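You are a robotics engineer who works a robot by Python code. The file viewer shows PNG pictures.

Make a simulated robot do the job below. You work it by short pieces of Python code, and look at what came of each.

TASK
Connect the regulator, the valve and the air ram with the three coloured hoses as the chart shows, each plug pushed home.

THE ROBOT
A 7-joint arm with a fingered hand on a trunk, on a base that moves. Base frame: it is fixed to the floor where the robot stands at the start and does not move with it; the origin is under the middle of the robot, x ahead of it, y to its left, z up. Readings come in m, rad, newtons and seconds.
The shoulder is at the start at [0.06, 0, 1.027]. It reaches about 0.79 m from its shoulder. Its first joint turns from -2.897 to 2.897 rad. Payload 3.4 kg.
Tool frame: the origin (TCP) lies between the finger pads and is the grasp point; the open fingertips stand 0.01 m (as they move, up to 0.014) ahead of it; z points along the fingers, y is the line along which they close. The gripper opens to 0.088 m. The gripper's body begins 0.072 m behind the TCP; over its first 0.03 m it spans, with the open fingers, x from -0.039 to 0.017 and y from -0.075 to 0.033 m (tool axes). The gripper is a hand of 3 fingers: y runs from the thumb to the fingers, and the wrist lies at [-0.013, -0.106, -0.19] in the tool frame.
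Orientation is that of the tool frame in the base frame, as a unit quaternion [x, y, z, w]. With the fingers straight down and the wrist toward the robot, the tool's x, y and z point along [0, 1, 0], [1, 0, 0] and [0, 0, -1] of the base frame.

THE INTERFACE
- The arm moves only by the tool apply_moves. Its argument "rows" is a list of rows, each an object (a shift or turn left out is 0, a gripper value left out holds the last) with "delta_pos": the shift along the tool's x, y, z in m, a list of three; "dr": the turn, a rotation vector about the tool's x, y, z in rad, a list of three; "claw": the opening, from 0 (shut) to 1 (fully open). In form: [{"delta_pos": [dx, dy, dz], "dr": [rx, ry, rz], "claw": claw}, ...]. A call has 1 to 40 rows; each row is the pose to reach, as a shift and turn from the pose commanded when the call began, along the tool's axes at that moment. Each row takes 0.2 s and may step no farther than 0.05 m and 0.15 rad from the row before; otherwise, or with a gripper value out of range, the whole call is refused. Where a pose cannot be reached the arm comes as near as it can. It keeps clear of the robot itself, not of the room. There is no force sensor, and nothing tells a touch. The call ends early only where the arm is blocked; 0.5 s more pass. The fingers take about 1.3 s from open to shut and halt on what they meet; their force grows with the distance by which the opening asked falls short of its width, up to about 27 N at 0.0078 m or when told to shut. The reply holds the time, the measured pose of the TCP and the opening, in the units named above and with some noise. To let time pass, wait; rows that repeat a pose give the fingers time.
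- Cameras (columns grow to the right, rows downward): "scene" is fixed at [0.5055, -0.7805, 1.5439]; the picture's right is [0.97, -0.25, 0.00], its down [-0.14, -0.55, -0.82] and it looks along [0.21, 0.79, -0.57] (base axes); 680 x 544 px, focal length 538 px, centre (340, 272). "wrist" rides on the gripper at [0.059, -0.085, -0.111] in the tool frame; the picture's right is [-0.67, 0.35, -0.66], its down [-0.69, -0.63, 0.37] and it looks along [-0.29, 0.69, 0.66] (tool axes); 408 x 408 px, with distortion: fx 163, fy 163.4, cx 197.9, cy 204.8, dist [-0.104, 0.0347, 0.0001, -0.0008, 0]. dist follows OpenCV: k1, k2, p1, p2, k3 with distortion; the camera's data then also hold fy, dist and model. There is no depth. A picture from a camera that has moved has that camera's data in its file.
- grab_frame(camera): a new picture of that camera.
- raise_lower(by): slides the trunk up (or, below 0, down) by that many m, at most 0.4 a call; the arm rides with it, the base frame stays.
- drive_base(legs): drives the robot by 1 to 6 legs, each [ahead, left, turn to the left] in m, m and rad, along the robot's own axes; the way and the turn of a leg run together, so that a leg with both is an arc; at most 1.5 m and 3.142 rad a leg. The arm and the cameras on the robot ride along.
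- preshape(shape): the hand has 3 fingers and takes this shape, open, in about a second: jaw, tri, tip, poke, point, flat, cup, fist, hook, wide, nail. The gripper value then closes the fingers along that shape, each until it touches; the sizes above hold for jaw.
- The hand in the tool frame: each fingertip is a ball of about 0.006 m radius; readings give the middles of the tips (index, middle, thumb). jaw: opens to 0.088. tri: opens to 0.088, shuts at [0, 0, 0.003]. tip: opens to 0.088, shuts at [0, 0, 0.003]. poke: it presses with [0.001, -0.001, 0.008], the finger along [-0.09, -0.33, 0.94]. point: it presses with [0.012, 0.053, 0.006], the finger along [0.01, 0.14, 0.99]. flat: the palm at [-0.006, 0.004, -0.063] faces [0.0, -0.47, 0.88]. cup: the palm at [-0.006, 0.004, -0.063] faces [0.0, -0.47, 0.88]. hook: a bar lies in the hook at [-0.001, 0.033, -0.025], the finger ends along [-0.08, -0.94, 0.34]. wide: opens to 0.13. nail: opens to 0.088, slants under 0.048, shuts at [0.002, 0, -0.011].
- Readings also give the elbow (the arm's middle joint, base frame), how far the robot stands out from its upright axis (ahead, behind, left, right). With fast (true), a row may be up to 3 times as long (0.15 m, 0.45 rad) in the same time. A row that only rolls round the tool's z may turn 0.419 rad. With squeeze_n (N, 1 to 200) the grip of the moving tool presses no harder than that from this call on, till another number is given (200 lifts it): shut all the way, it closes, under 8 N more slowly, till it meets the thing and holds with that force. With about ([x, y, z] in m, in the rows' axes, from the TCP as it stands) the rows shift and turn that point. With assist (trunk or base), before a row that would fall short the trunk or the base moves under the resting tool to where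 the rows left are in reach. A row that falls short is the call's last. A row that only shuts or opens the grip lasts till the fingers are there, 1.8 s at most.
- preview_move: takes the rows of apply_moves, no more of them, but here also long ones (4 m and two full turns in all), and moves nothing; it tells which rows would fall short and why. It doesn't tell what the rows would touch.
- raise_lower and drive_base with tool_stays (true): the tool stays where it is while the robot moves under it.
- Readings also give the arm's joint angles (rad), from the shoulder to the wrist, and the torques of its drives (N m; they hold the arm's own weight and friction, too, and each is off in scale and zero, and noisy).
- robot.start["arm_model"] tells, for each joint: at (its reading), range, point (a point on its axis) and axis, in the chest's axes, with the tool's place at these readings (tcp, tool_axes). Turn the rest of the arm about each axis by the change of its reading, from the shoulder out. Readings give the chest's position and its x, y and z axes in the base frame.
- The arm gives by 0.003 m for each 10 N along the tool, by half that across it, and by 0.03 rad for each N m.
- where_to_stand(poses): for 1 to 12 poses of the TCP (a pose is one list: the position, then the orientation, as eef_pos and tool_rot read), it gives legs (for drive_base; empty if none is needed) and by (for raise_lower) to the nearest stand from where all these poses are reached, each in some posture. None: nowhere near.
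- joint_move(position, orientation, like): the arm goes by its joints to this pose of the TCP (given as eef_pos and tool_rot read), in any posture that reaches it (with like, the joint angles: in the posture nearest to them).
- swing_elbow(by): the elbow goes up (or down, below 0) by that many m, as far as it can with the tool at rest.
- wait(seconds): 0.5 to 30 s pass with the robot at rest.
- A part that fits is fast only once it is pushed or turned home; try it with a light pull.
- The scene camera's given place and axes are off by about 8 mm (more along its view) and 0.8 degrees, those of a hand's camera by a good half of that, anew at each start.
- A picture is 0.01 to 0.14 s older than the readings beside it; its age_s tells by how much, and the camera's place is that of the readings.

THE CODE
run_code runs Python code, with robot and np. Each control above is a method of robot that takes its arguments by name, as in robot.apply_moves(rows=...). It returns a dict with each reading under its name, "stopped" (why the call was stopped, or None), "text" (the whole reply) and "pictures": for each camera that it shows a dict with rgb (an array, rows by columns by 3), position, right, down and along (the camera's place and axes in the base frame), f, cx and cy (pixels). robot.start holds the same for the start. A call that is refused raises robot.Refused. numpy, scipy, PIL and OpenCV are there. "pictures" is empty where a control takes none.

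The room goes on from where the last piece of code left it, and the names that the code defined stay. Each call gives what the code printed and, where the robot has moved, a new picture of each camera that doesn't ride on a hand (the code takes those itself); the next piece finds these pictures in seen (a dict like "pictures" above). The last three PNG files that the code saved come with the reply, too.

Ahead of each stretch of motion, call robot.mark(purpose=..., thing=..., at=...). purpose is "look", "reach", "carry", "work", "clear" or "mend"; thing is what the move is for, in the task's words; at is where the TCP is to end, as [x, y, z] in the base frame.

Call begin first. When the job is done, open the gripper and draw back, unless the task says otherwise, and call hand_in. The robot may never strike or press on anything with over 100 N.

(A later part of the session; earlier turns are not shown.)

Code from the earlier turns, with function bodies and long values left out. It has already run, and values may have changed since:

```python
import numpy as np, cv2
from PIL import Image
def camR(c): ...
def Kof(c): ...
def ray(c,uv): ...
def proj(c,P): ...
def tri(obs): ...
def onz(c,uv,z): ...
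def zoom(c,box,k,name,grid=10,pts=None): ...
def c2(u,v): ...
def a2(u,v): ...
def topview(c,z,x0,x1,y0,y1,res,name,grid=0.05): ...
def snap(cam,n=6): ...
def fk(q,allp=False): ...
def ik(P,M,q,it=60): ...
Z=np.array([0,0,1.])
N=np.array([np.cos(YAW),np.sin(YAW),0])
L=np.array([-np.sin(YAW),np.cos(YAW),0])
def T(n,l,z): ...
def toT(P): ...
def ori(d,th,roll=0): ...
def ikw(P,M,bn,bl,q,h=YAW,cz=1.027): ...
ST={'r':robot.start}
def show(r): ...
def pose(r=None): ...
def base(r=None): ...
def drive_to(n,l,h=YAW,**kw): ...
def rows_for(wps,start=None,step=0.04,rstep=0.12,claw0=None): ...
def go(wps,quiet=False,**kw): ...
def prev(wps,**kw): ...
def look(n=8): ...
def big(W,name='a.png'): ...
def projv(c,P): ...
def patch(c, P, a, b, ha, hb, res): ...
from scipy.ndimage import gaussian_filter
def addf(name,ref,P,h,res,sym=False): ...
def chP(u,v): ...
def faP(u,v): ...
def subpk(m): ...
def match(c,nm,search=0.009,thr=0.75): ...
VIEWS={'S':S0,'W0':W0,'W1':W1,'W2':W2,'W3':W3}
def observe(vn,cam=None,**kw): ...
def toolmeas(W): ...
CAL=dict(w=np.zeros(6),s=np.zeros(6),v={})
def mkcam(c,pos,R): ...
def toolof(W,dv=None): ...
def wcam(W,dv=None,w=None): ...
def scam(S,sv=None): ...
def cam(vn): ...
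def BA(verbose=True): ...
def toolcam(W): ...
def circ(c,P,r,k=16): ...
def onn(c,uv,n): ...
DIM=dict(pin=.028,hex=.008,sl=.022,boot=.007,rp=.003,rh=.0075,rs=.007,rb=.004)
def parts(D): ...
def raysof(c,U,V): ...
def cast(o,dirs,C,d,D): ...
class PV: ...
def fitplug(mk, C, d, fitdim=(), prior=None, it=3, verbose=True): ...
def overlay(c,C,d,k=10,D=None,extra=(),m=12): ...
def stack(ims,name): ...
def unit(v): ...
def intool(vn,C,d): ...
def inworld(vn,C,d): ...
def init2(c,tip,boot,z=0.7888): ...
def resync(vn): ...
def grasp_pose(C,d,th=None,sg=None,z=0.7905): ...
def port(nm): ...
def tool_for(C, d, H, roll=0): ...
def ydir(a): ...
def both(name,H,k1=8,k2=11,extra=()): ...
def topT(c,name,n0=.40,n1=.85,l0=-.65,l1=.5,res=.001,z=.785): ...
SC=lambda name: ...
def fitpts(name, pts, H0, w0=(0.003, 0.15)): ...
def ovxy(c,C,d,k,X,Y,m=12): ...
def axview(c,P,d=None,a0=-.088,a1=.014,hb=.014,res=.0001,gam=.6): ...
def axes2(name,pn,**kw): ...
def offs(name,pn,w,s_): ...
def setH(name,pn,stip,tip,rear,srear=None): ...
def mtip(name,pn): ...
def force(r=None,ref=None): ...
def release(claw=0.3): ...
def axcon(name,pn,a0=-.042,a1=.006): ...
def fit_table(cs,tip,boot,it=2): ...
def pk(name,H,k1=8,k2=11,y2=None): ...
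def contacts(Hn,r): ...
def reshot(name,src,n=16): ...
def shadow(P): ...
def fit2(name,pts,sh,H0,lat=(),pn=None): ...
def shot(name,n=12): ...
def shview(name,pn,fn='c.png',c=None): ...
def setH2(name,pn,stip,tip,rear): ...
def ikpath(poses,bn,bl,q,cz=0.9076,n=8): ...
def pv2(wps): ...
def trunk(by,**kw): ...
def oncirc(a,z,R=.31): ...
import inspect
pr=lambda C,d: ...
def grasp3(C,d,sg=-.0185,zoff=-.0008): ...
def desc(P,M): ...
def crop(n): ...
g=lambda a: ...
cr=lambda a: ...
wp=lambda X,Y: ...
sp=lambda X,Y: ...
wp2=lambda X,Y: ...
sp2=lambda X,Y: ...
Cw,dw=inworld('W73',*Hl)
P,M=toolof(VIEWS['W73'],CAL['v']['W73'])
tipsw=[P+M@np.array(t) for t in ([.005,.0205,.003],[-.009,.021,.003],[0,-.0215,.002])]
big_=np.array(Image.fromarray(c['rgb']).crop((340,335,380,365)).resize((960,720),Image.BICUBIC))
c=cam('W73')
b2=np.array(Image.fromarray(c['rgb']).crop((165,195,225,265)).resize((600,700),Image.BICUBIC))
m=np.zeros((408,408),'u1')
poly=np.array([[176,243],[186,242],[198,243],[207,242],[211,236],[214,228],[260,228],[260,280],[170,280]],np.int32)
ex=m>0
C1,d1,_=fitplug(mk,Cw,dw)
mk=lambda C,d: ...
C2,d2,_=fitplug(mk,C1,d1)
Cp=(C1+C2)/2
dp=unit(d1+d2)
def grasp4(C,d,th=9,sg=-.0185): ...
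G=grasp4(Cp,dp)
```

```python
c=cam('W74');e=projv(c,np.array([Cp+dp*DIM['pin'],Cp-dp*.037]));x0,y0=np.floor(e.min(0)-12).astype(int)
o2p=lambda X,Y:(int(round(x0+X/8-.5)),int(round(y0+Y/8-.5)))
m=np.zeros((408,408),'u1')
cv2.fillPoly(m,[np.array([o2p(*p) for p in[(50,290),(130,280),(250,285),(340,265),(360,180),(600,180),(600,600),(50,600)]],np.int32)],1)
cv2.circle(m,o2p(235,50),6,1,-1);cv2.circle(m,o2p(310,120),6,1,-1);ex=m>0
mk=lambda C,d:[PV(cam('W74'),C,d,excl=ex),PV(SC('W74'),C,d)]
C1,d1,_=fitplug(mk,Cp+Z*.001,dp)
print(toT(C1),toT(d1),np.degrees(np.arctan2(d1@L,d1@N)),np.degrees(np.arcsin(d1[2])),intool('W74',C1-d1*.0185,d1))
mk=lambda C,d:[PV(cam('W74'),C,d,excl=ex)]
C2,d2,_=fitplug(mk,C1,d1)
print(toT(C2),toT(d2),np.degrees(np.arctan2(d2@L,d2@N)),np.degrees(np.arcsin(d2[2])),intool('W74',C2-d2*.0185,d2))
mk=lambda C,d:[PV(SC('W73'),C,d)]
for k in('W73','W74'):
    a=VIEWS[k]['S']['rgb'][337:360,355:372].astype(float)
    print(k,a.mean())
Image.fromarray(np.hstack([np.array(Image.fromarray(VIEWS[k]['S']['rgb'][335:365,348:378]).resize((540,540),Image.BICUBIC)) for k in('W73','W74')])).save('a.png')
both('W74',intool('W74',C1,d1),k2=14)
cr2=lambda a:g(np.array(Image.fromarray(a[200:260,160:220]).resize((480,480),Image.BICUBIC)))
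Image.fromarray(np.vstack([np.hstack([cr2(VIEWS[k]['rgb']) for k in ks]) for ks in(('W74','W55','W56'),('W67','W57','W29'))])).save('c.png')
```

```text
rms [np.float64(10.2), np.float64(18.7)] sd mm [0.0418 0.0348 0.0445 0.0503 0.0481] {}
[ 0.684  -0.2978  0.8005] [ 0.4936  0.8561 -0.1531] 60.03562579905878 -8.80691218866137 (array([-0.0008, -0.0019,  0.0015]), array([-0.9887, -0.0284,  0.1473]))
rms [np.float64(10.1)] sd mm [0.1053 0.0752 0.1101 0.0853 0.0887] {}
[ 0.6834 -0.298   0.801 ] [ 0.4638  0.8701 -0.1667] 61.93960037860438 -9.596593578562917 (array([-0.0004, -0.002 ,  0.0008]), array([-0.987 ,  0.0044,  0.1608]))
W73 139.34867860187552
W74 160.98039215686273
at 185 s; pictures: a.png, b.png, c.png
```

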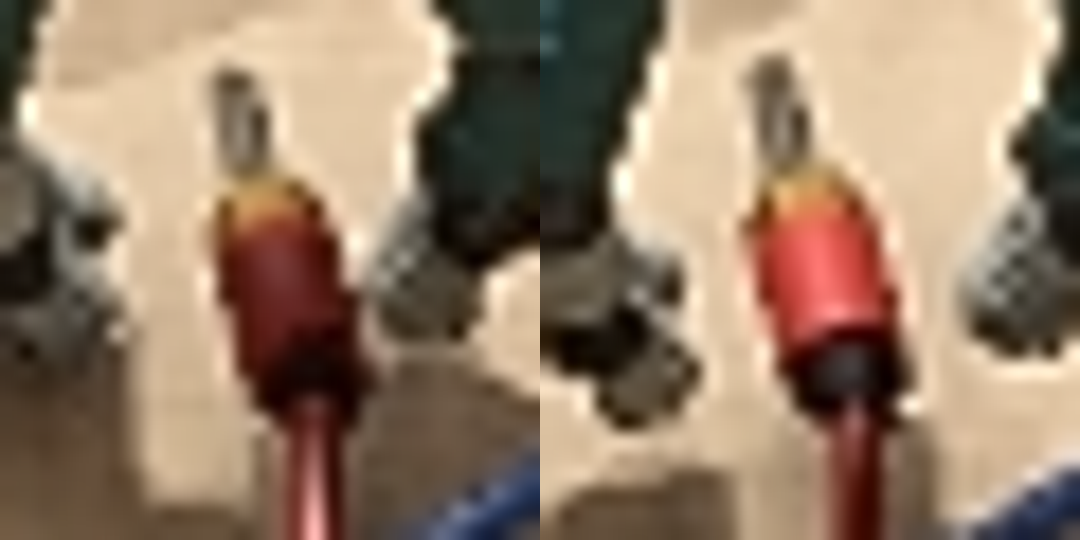

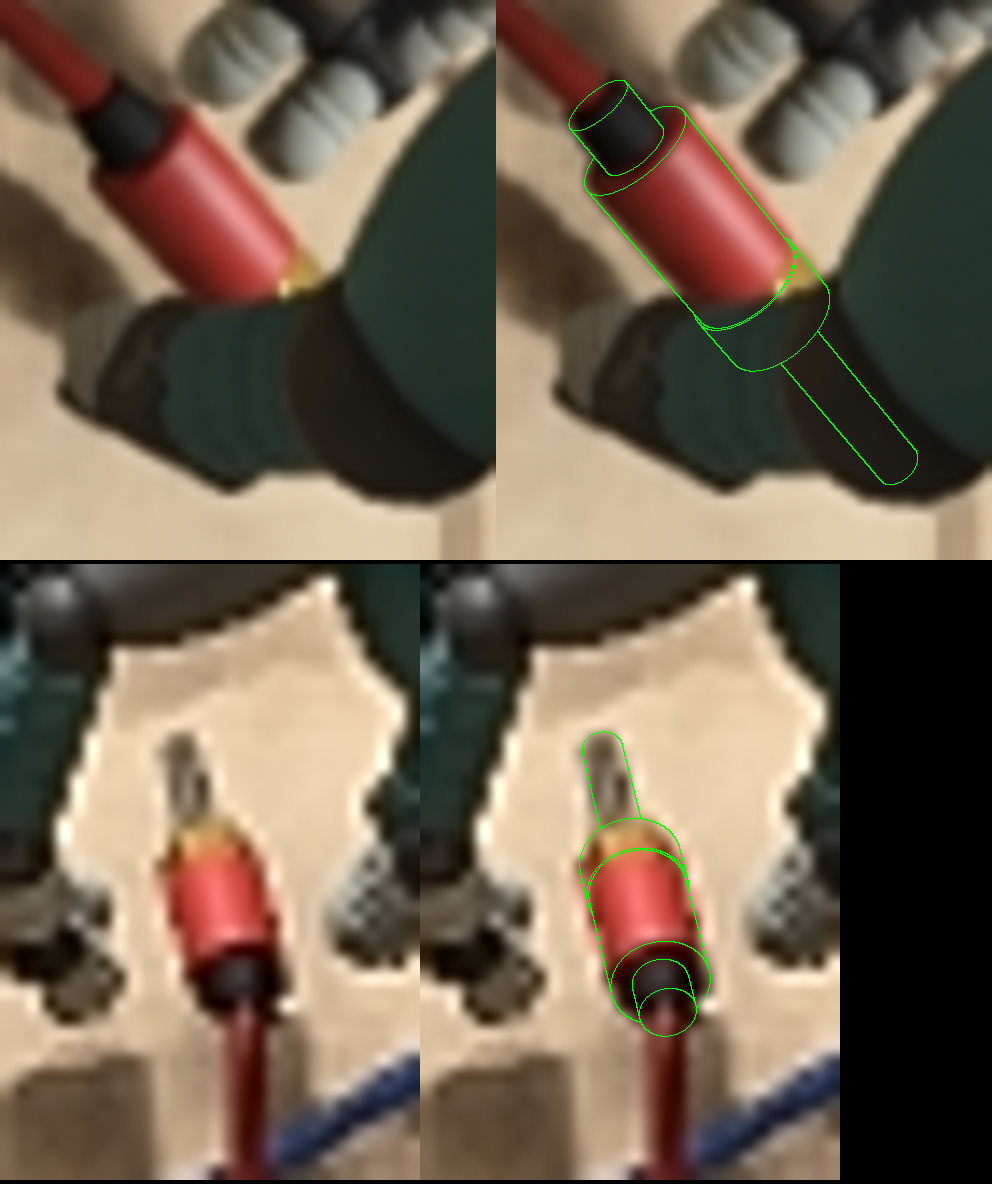

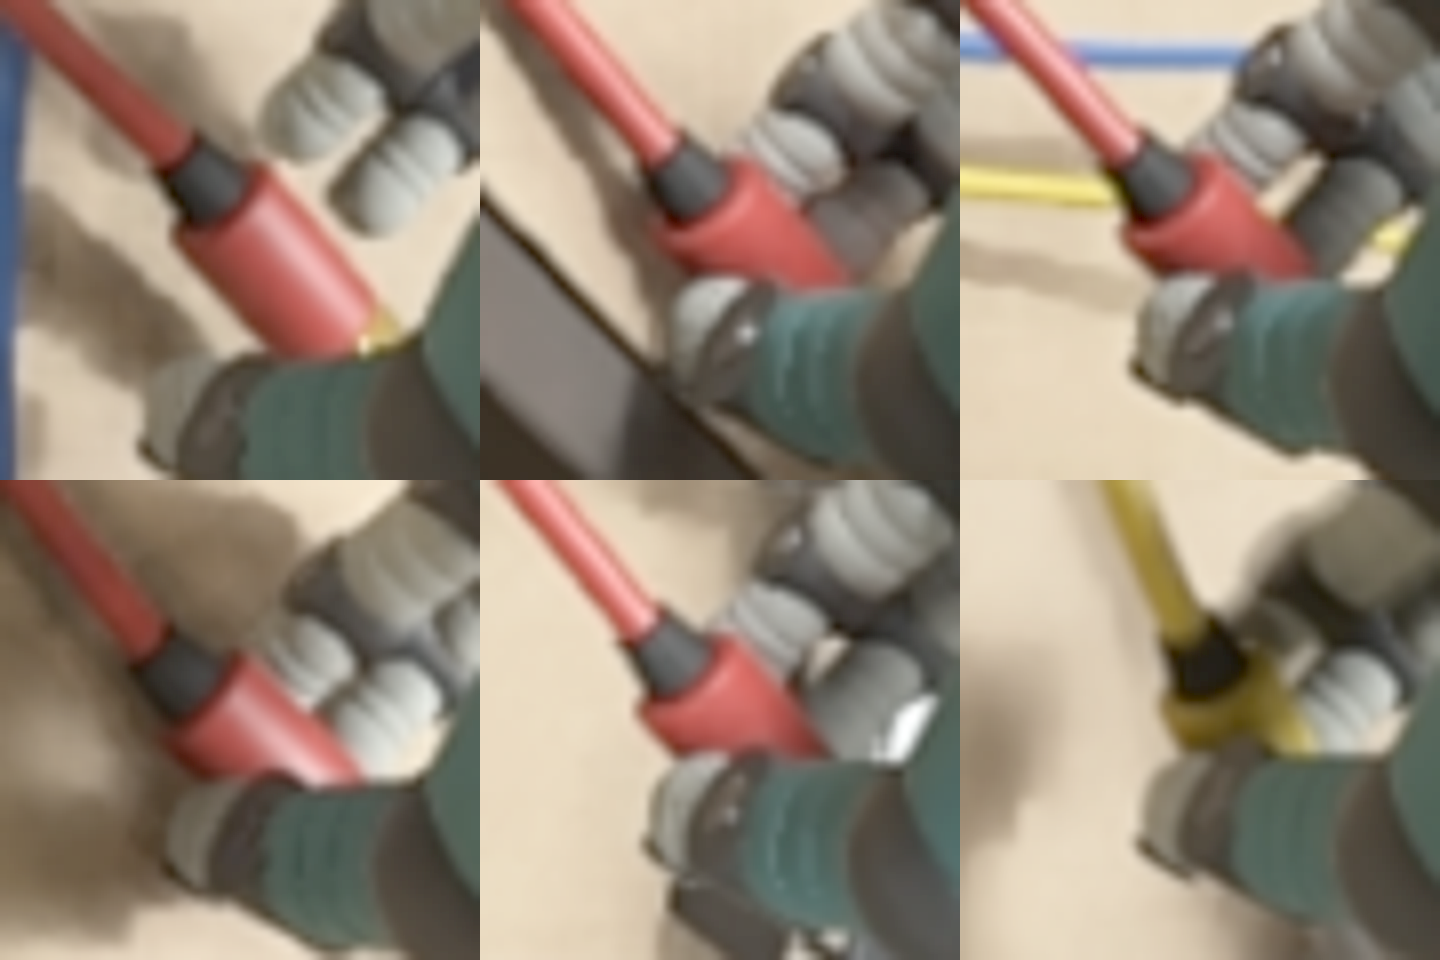

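```python
Cp=(C1*.6+C2*.4);dp=unit(d1+d2)
G=grasp4(Cp+Z*.0003,dp,th=9.5,sg=-.0188)
resync('W74');print(toT(G[0]-ST['cmd'][0])*1000)
go([G+(.33,)])
W=shot('W75')
def refit(name,C,d):
    mk=lambda C,d:[PV(cam(name),C,d,excl=ex),PV(SC(name),C,d)]
    C1,d1,_=fitplug(mk,C,d)
    print(toT(C1),toT(d1),intool(name,C1-d1*.0185,d1))
    mk=lambda C,d:[PV(cam(name),C,d,excl=ex)]
    C2,d2,_=fitplug(mk,C1,d1)
    print(toT(C2),toT(d2),intool(name,C2-d2*.0185,d2));return C1,d1,C2,d2
C1,d1,C2,d2=refit('W75',Cp,dp)
both('W75',intool('W75',C1,d1),k2=14)
```

```text
[ 1.2293 -0.2444  1.9303]
t 185.7 stop None TCP(T) [ 0.6766 -0.313   0.8061] gap 0.0292 q [ 0.36  1.12  0.37  0.86 -0.09  1.8  -2.72] base [0.2536, -0.1681, 0.38]
  err(T) mm [ 2.5275  0.7958 -0.7272] rot [-0.0051 -0.0019  0.0037] rows 1
W75 0 []
 off mm [ 0.4517  0.3715 -0.3688] rot [-0.0051 -0.0003  0.0045] tips [[0.0051, 0.0202, 0.0039], [-0.0089, 0.0197, 0.0025], [0.0002, -0.0219, 0.0015]] tq [0.07, -11.64, 1.49, -4.03, 0.26, 0.42, 0.08]
rms [np.float64(10.4), np.float64(20.4)] sd mm [0.0403 0.0356 0.0544 0.043  0.0548] {}
[ 0.6835 -0.2979  0.8007] [ 0.4794  0.8655 -0.1453] (array([ 0.0004, -0.0003,  0.0031]), array([-0.9893, -0.0036,  0.1461]))
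rms [np.float64(10.4)] sd mm [0.1076 0.0823 0.1255 0.092  0.1128] {}
[ 0.6835 -0.298   0.8007] [ 0.4772  0.8662 -0.1486] (array([ 0.0005, -0.0004,  0.003 ]), array([-0.9888, -0.0013,  0.1494]))
at 186 s; pictures: scene, b.png
```

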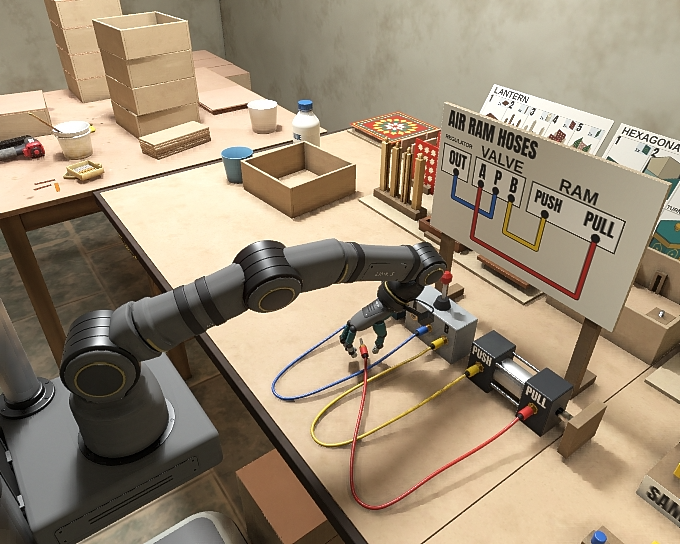

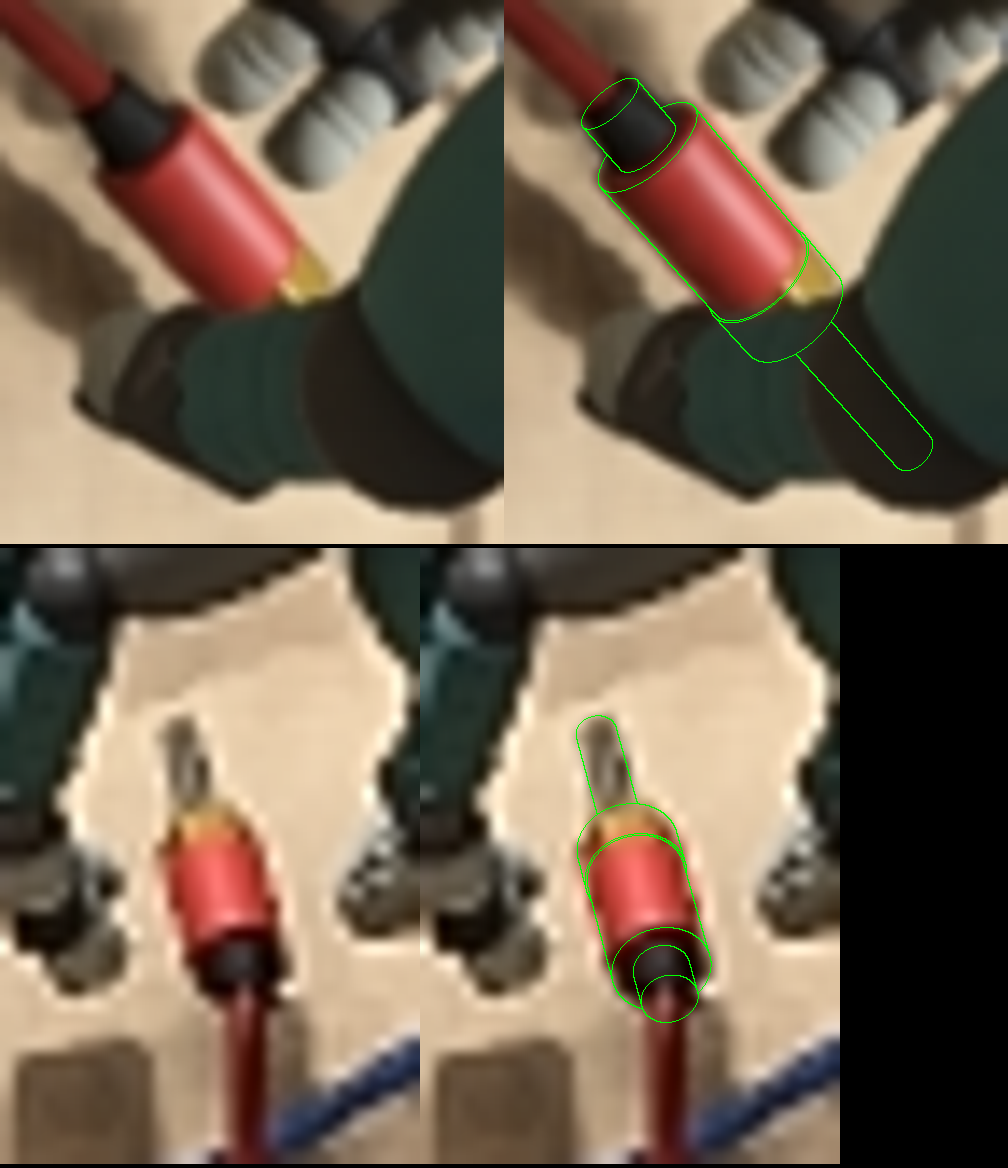

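```python
Hpre=intool('W75',C1,d1)
go([ST['cmd']+(0.0,)],squeeze_n=16)
def qshot(name,n=10):
    W=look(n);W['S']=snap('scene',6);W['cmd']=ST['cmd'];VIEWS[name]=W
    W2=look(3);print(' drift',round(np.abs(gaussian_filter(W2['rgb'][190:290,160:240].astype(float)-W['rgb'][190:290,160:240],(1,1,0))).max()))
    observe(name,cam(name),search=0.004);BA(0)
    P,M=toolof(W,CAL['v'][name])
    print(' off mm',toT(P-ST['cmd'][0])*1000,'tips',W['r']['fingertips'])
    return W
W=qshot('W76')
both('W76',Hpre,k2=14)
Image.fromarray(np.vstack([np.hstack([cr2(VIEWS[k]['rgb']) for k in ks]) for ks in(('W76','W55','W56'),('W67','W57','W75'))])).save('c.png')
```

```text
t 187.2 stop None TCP(T) [ 0.6767 -0.3129  0.8061] gap 0.0103 q [ 0.36  1.12  0.37  0.86 -0.09  1.8  -2.72] base [0.2536, -0.1681, 0.38]
  err(T) mm [ 2.6568  0.8531 -0.7272] rot [-0.0051 -0.0019  0.0037] rows 1
 drift 6
W76 0 []
 off mm [ 0.5503  0.4548 -0.3688] tips [[0.0051, 0.0095, 0.0027], [-0.0092, 0.009, 0.0025], [0.001, -0.0121, 0.0025]]
at 187 s; pictures: scene, b.png, c.png
```

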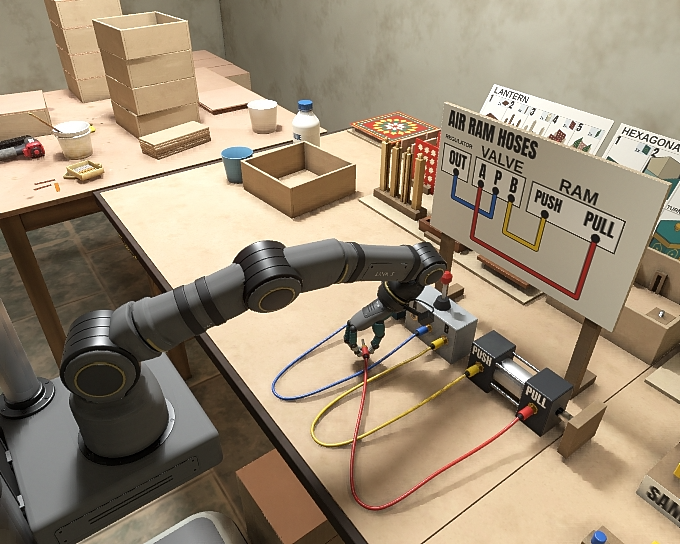

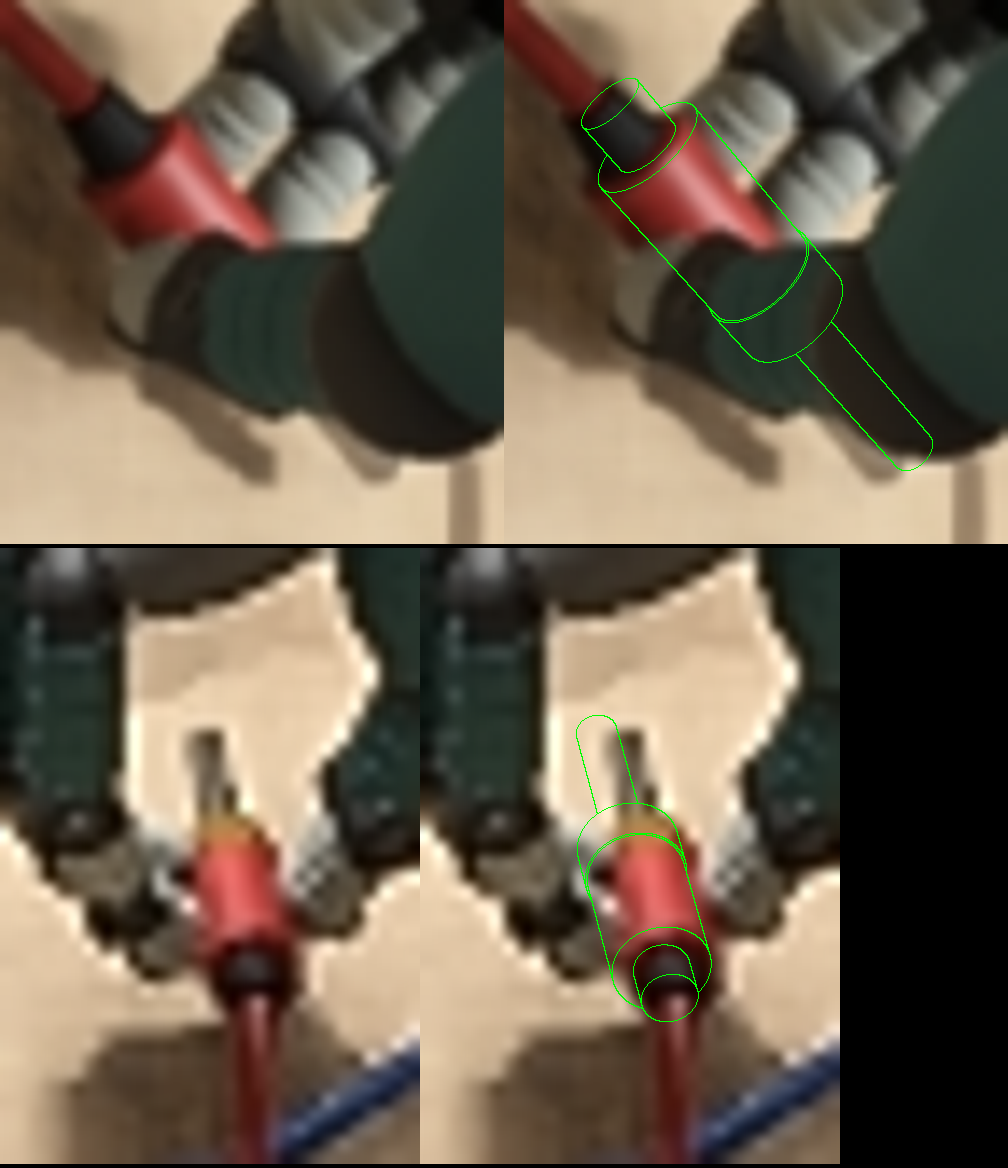

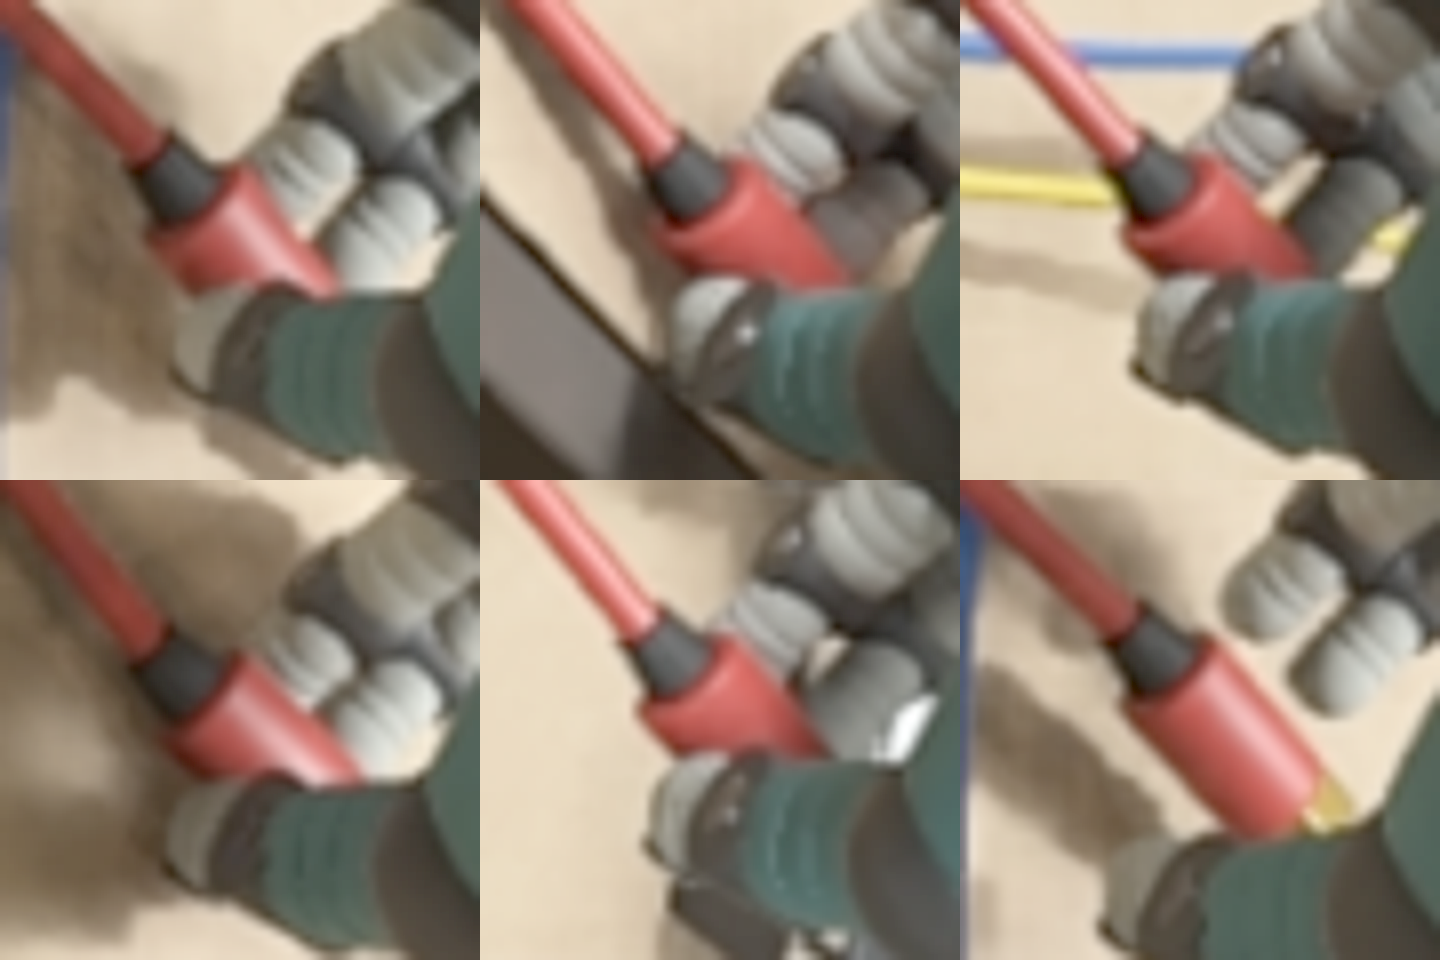

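```python
fw,fs=pk('W76',Hpre,k2=14)
H=fitpts('W76',[('w',-.037,fw(88,105),.6),('w',-.030,fw(135,155),.6),('w',.028,fw(388,455),1.),('s',.028,fs(205,745),.6),('s',-.030,fs(252,972),.6),('s',-.003,fs(232,852),.8)],Hpre)
print(H,H[0]-H[1]*.0185);contacts(H,VIEWS['W76']['r'])
both('W76',H,k2=14)
```

```text
res [ 1.   0.4 -1.1 -0.7  0.2  0.7 -0.8 -0.3  0.5 -0.1 -0.3  0.9  0.4 -0.8  0.1 -0.1  0.1]
(array([-0.0167, -0.0029,  0.006 ]), array([-0.9871, -0.0201,  0.1586])) [ 0.0015 -0.0025  0.003 ]
s -22.3 dist 11.9 angle(+ = tip beyond the axis) 1
s -8.2 dist 11.9 angle(+ = tip beyond the axis) -10
s -17.9 dist 9.6 angle(+ = tip beyond the axis) -4
at 187 s; pictures: b.png
```

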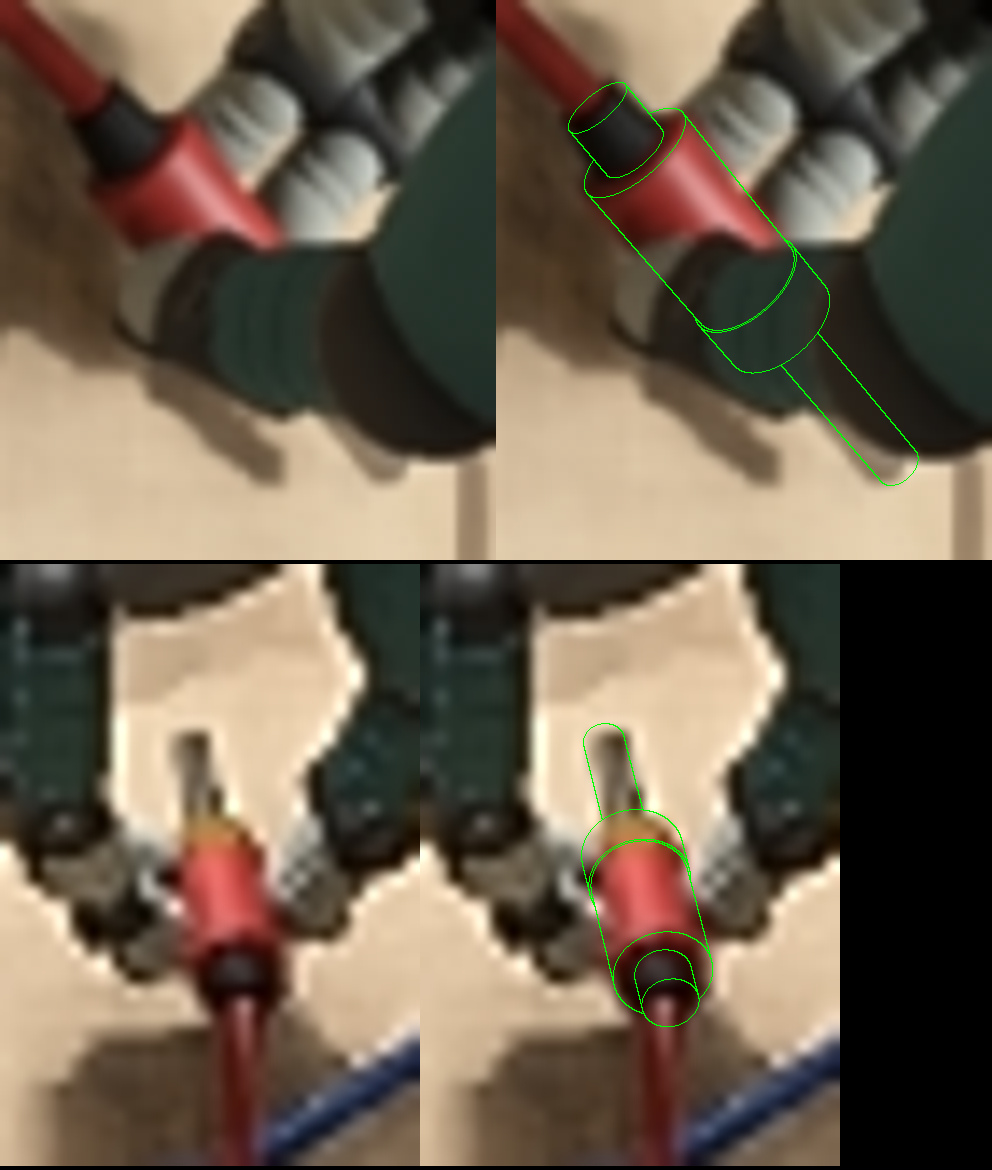

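```python
RO=-20
resync('W76');P0,M0=ST['cmd']
w1=tool_for(T(.690,-.290,.825),unit(ydir(56)-Z*.10),H,-2)
w2=tool_for(T(.712,-.285,.858),unit(ydir(34)-Z*.03),H,-10)
w3=tool_for(T(.738,-.300,.855),ydir(12),H,-17)
w5=tool_for(port('A')-N*.052+Z*.008,ydir(2),H,RO)
w7=tool_for(port('A')-N*.044,N,H,RO)
pv2([w1,w2,w3,w5,w7])
robot.mark(purpose='carry',thing='last red hose plug to A',at=[float(v) for v in w7[0]])
go([w1,w2,w3,w5,w7],step=.03,rstep=.14)
W=qshot('W77')
axes2('W77','A')
axcon('W77','A',a0=-.046,a1=.004)
shview('W77','A')
```

```text
7 every row is in reach

t 189.9 stop None TCP(T) [ 0.7461 -0.3057  0.8345] gap 0.0045 q [ 0.37  0.8   0.28  1.24  0.14  1.06 -1.9 ] base [0.2536, -0.1681, 0.38]
  err(T) mm [1.4863 0.0139 1.8507] rot [ 0.0055 -0.0017 -0.0038] rows 10
 drift 7
W77 3 ['A', 'lA', 'lP']
 off mm [0.9205 0.5879 1.1945] tips [[0.0036, 0.0038, 0.0026], [-0.0094, 0.0024, 0.0009], [0.0008, -0.004, 0.0002]]
w down [-0.     -0.9411 -0.338 ] s down [-0.     -0.7637 -0.6456]
at 190 s; pictures: scene, a.png, b.png, c.png
```

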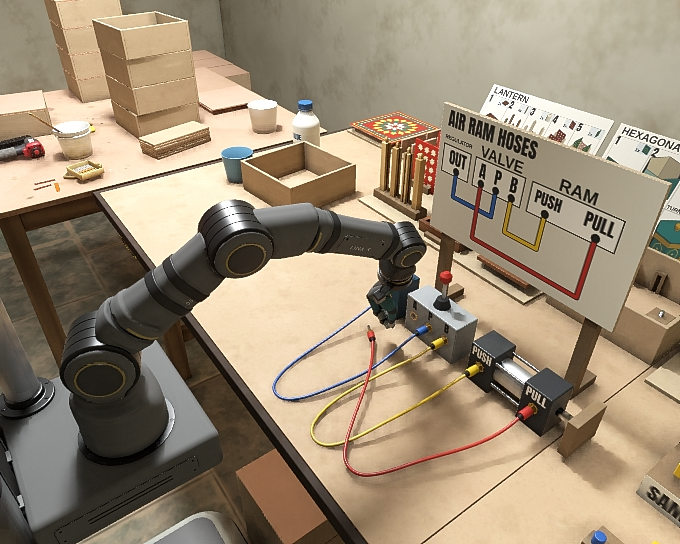

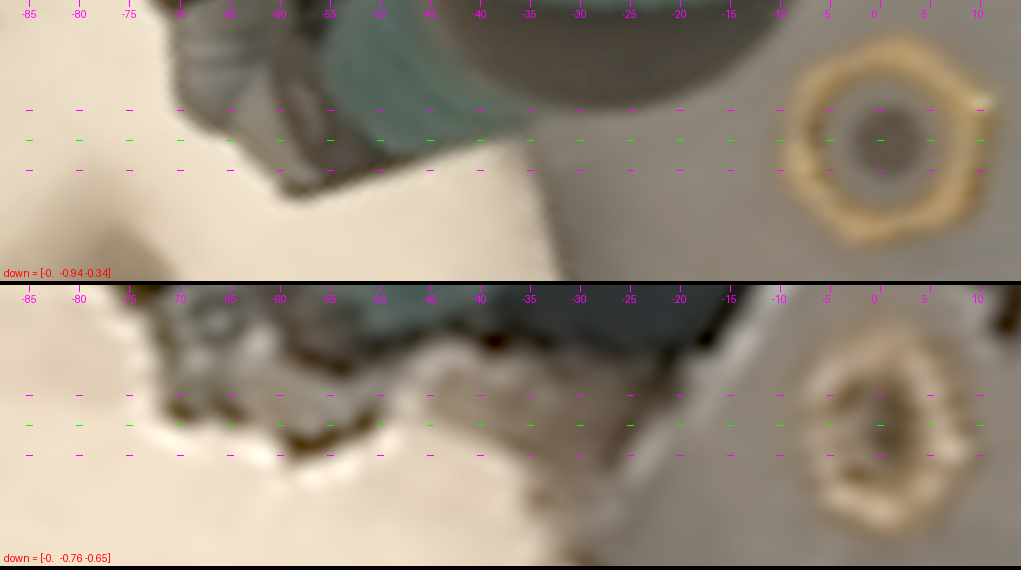

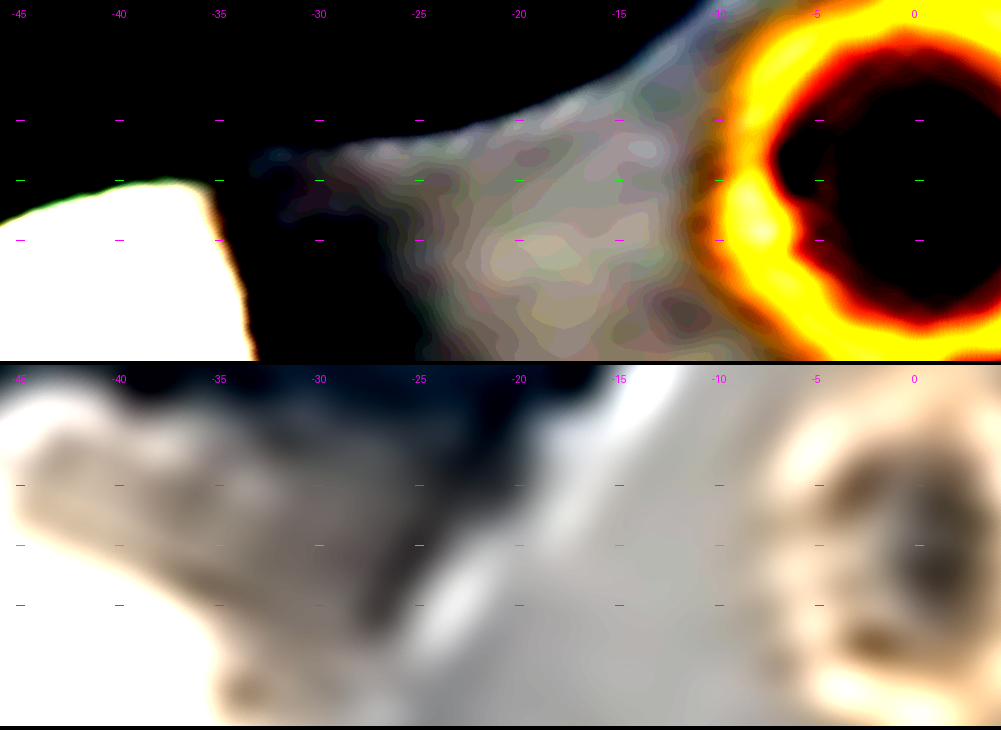

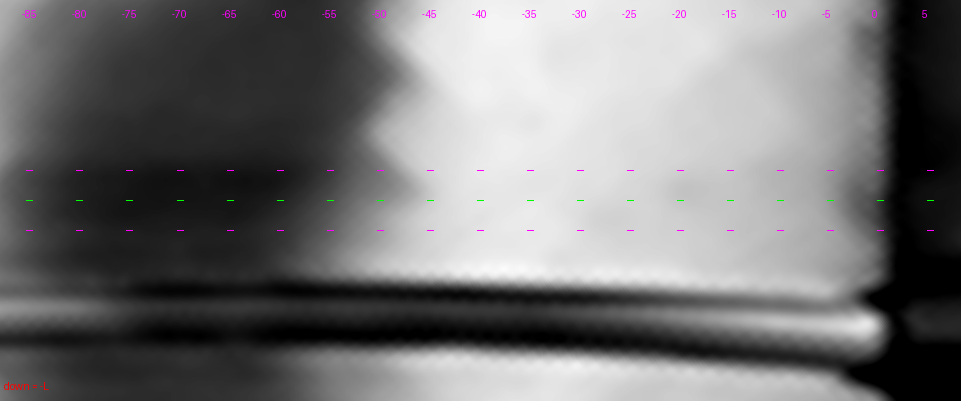

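```python
W=shot('W78')
topT(SC('W78'),'c.png',n0=.40,n1=.90,l0=-.70,l1=.0,res=.0007)
Image.fromarray(W['rgb']).resize((1020,1020),Image.BICUBIC).save('a.png')
Image.fromarray(VIEWS['W78']['S']['rgb'][280:390,320:450]).resize((1170,990),Image.BICUBIC).save('b.png')
for k,W_ in VIEWS.items():
    if k[0]=='W' and 'r' in W_ and W_['r']['finger_gap']<.016:
        P,M=toolof(W_,CAL['v'].get(k));x=toT(-M[:,0])
        print(k,round(W_['r']['clock'],1),toT(P).round(3),'hd',round(np.degrees(np.arctan2(x[1],x[0]))),(np.array(W_['r']['fingertips'])*1000).round(1).tolist())
```

```text
W78 3 ['A', 'lA', 'lP']
 off mm [0.8824 0.5925 1.2023] rot [ 0.0057 -0.0016 -0.0043] tips [[0.0036, 0.0038, 0.0026], [-0.0094, 0.0024, 0.0009], [0.0008, -0.004, 0.0002]] tq [0.15, -10.62, 1.22, -4.16, 0.25, -0.08, -0.03]
W5 10.8 [ 0.639 -0.378  0.795] hd -83 [[6.5, 9.1, 3.1], [-9.7, 9.5, 2.7], [0.1, -9.9, 2.2]]
W6 12.2 [ 0.645 -0.368  0.844] hd -83 [[1.9, 4.3, 0.9], [-9.5, 2.4, -0.1], [-0.1, -2.0, -0.6]]
W8 15.8 [ 0.654 -0.372  0.791] hd -82 [[6.0, 8.9, 3.4], [-8.9, 11.5, 2.1], [-0.1, -11.1, 1.8]]
W9 17.7 [ 0.659 -0.362  0.841] hd -82 [[6.2, 9.1, 4.2], [-8.9, 11.5, 2.1], [-0.1, -11.1, 1.8]]
W10 20.0 [ 0.699 -0.285  0.845] hd -37 [[7.4, 9.4, 2.8], [-10.4, 10.1, 1.7], [1.3, -11.9, 1.9]]
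W11 25.9 [ 0.743 -0.228  0.83 ] hd 5 [[6.3, 8.5, 2.7], [-8.7, 9.8, 1.5], [1.2, -11.4, 2.4]]
W12 26.9 [ 0.754 -0.228  0.834] hd 6 [[6.3, 8.5, 2.7], [-8.7, 9.8, 1.5], [1.2, -11.4, 2.4]]
W13 28.3 [ 0.763 -0.229  0.832] hd 6 [[6.3, 8.5, 2.7], [-8.7, 9.8, 1.5], [1.2, -11.4, 2.4]]
W14 30.3 [ 0.779 -0.227  0.831] hd 6 [[2.2, 10.5, 3.5], [-8.7, 9.8, 1.5], [4.5, -11.1, 2.2]]
W15 31.8 [ 0.787 -0.228  0.831] hd 6 [[4.5, 9.3, 4.3], [-8.2, 11.0, 2.4], [4.2, -10.7, 2.2]]
W16 32.8 [ 0.792 -0.227  0.831] hd 6 [[4.5, 9.3, 4.3], [-7.6, 9.8, 2.6], [4.2, -10.7, 2.2]]
W17 33.6 [ 0.794 -0.227  0.831] hd 6 [[4.5, 9.3, 4.3], [-7.6, 9.8, 2.6], [5.4, -10.1, 1.9]]
W18 34.7 [ 0.791 -0.228  0.831] hd 6 [[4.5, 9.3, 4.3], [-7.8, 10.9, 3.3], [2.9, -10.1, 1.6]]
W20 41.2 [ 0.617 -0.377  0.791] hd -62 [[4.3, 11.0, 2.7], [-8.9, 10.8, 4.5], [0.3, -11.7, 2.6]]
W21 44.8 [ 0.745 -0.353  0.831] hd 5 [[4.3, 11.0, 2.7], [-9.0, 10.5, 3.5], [1.5, -10.4, 2.1]]
W22 46.6 [ 0.765 -0.352  0.831] hd 7 [[4.9, 11.1, 2.8], [-10.1, 10.5, 2.9], [-0.1, -10.9, 2.3]]
W23 49.2 [ 0.791 -0.353  0.832] hd 7 [[6.2, 10.9, 3.5], [-9.4, 10.6, 3.1], [4.0, -11.0, 1.8]]
W24 50.4 [ 0.788 -0.353  0.831] hd 7 [[5.9, 11.0, 3.4], [-10.0, 11.3, 2.6], [0.3, -10.2, 2.4]]
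W26 57.7 [0.603 0.14  0.79 ] hd -83 [[5.0, 10.6, 3.4], [-8.5, 11.0, 2.7], [-0.3, -11.6, 1.8]]
W27 60.9 [ 0.727 -0.07   0.878] hd -60 [[5.4, 10.0, 3.4], [-8.5, 10.6, 3.8], [1.4, -11.3, 1.4]]
W28 65.0 [ 0.725 -0.378  0.868] hd -12 [[4.3, 11.2, 3.4], [-8.5, 10.6, 3.8], [0.9, -11.3, 3.3]]
W29 67.1 [ 0.742 -0.399  0.834] hd 12 [[3.0, 10.0, 2.9], [-9.6, 9.0, 3.2], [0.9, -10.8, 2.4]]
W30 67.1 [ 0.742 -0.399  0.834] hd 12 [[3.0, 10.0, 2.9], [-9.6, 9.0, 3.2], [0.9, -10.8, 2.4]]
W31 69.2 [ 0.741 -0.399  0.828] hd 6 [[5.1, 9.1, 2.4], [-9.3, 10.4, 3.7], [-1.2, -10.7, 1.8]]
W32 71.1 [ 0.761 -0.397  0.83 ] hd 7 [[5.1, 9.1, 2.4], [-9.3, 10.4, 3.7], [0.1, -10.7, 2.2]]
W33 73.7 [ 0.788 -0.399  0.827] hd 8 [[2.8, 8.1, 2.5], [-7.2, 10.2, 2.8], [3.4, -9.5, 1.9]]
W34 74.5 [ 0.791 -0.399  0.827] hd 8 [[5.4, 7.5, 2.4], [-10.2, 11.4, 3.0], [5.2, -7.9, 0.7]]
W35 75.6 [ 0.789 -0.399  0.826] hd 8 [[4.4, 7.9, 2.7], [-10.2, 11.4, 3.0], [3.1, -7.9, 1.2]]
W39 88.8 [0.546 0.049 0.791] hd 146 [[4.5, 11.0, 3.2], [-8.3, 10.6, 3.0], [0.2, -10.7, 1.8]]
W40 90.4 [0.546 0.049 0.874] hd 145 [[4.5, 11.0, 3.2], [-9.2, 11.8, 3.0], [0.3, -9.6, 2.3]]
W41 94.2 [ 0.528 -0.252  0.911] hd -151 [[4.5, 11.0, 3.2], [-9.9, 11.1, 3.3], [-1.0, -11.6, 2.7]]
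W42 99.7 [ 0.527 -0.253  0.912] hd -151 [[5.8, 11.7, 3.1], [-9.9, 11.1, 3.3], [0.2, -10.4, 3.1]]
W43 103.2 [ 0.563 -0.503  0.912] hd -119 [[5.8, 11.7, 3.1], [-9.9, 11.1, 3.3], [0.1, -10.4, 1.5]]
W44 109.1 [ 0.741 -0.489  0.83 ] hd 7 [[3.8, 11.0, 3.8], [-9.9, 11.1, 3.3], [0.1, -10.4, 1.5]]
W45 111.1 [ 0.758 -0.491  0.83 ] hd 11 [[3.1, 11.1, 3.3], [-9.9, 11.1, 3.3], [0.1, -10.4, 1.5]]
W46 114.6 [ 0.787 -0.49   0.83 ] hd 12 [[4.4, 11.4, 2.0], [-7.4, 11.5, 2.3], [3.3, -8.7, 1.6]]
W47 115.4 [ 0.789 -0.49   0.829] hd 12 [[4.4, 11.4, 2.0], [-7.4, 11.5, 2.3], [4.7, -7.9, 2.2]]
W48 116.6 [ 0.785 -0.491  0.829] hd 12 [[9.7, 8.2, 3.3], [-7.9, 10.4, 2.7], [2.0, -8.3, 1.6]]
W49 117.4 [ 0.78  -0.496  0.827] hd 11 [[4.7, 4.3, 0.8], [-8.5, 10.0, 3.6], [-0.7, -3.9, -0.2]]
W52 125.0 [ 0.514 -0.036  0.791] hd -87 [[5.4, 11.6, 4.6], [-9.3, 12.0, 4.0], [-0.5, -12.9, 3.6]]
W53 127.5 [0.659 0.013 0.794] hd -55 [[6.1, 10.1, 1.8], [-10.2, 12.2, 2.8], [-0.5, -11.6, 3.2]]
W55 133.5 [ 0.47  -0.038  0.791] hd -90 [[5.1, 9.9, 4.4], [-9.0, 12.9, 3.2], [-0.2, -14.5, 3.5]]
W56 137.7 [ 0.618 -0.376  0.911] hd -49 [[8.1, 8.6, 2.6], [-9.5, 10.6, 1.5], [0.7, -12.2, 2.2]]
W57 140.3 [ 0.72  -0.557  0.966] hd -33 [[6.9, 10.4, 2.5], [-9.5, 9.9, 2.2], [0.7, -12.2, 2.2]]
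W58 142.8 [ 0.742 -0.605  0.832] hd 7 [[6.1, 9.8, 3.4], [-9.5, 9.9, 2.2], [0.2, -12.0, 2.1]]
W59 143.8 [ 0.753 -0.607  0.83 ] hd 11 [[6.1, 9.8, 3.4], [-9.5, 11.5, 2.0], [0.2, -12.0, 2.1]]
W60 145.1 [ 0.764 -0.608  0.829] hd 12 [[6.1, 9.8, 3.4], [-8.4, 9.6, 2.1], [0.2, -12.0, 2.1]]
W61 148.4 [ 0.788 -0.605  0.831] hd 12 [[5.0, 10.8, 3.3], [-8.3, 10.0, 2.1], [2.8, -11.7, 2.4]]
W62 149.2 [ 0.791 -0.606  0.831] hd 12 [[5.0, 10.8, 3.3], [-8.3, 10.0, 2.1], [4.4, -9.6, 2.5]]
W63 150.5 [ 0.788 -0.606  0.831] hd 12 [[4.2, 10.4, 2.5], [-8.3, 10.0, 2.1], [1.8, -11.2, 2.1]]
W67 160.4 [ 0.693 -0.138  0.791] hd 72 [[3.6, 8.3, 2.8], [-9.9, 8.9, 2.9], [0.7, -14.2, 1.6]]
W68 163.8 [ 0.743 -0.307  0.829] hd 3 [[5.5, 7.0, 2.1], [-8.8, 9.9, 2.4], [-1.1, -13.7, 2.3]]
W69 163.8 [ 0.743 -0.307  0.829] hd 3 [[5.5, 7.0, 2.1], [-8.8, 9.9, 2.4], [-1.1, -13.7, 2.3]]
W70 168.1 [ 0.743 -0.307  0.829] hd 3 [[3.4, 7.0, 3.0], [-9.2, 7.8, 2.4], [3.3, -14.5, 3.0]]
W71 179.4 [ 0.743 -0.307  0.829] hd 3 [[4.0, 1.1, 2.9], [-7.7, 3.5, 1.9], [0.5, -6.4, 0.9]]
W72 181.7 [ 0.689 -0.299  0.805] hd 22 [[5.7, 0.6, 2.9], [-9.5, 1.6, 1.9], [-0.7, -5.9, 2.0]]
W76 187.2 [ 0.675 -0.313  0.806] hd 61 [[5.1, 9.5, 2.7], [-9.2, 9.0, 2.5], [1.0, -12.1, 2.5]]
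W77 189.9 [ 0.745 -0.305  0.834] hd 4 [[3.6, 3.8, 2.6], [-9.4, 2.4, 0.9], [0.8, -4.0, 0.2]]
W78 189.9 [ 0.745 -0.305  0.834] hd 4 [[3.6, 3.8, 2.6], [-9.4, 2.4, 0.9], [0.8, -4.0, 0.2]]
at 190 s; pictures: c.png, a.png, b.png
```

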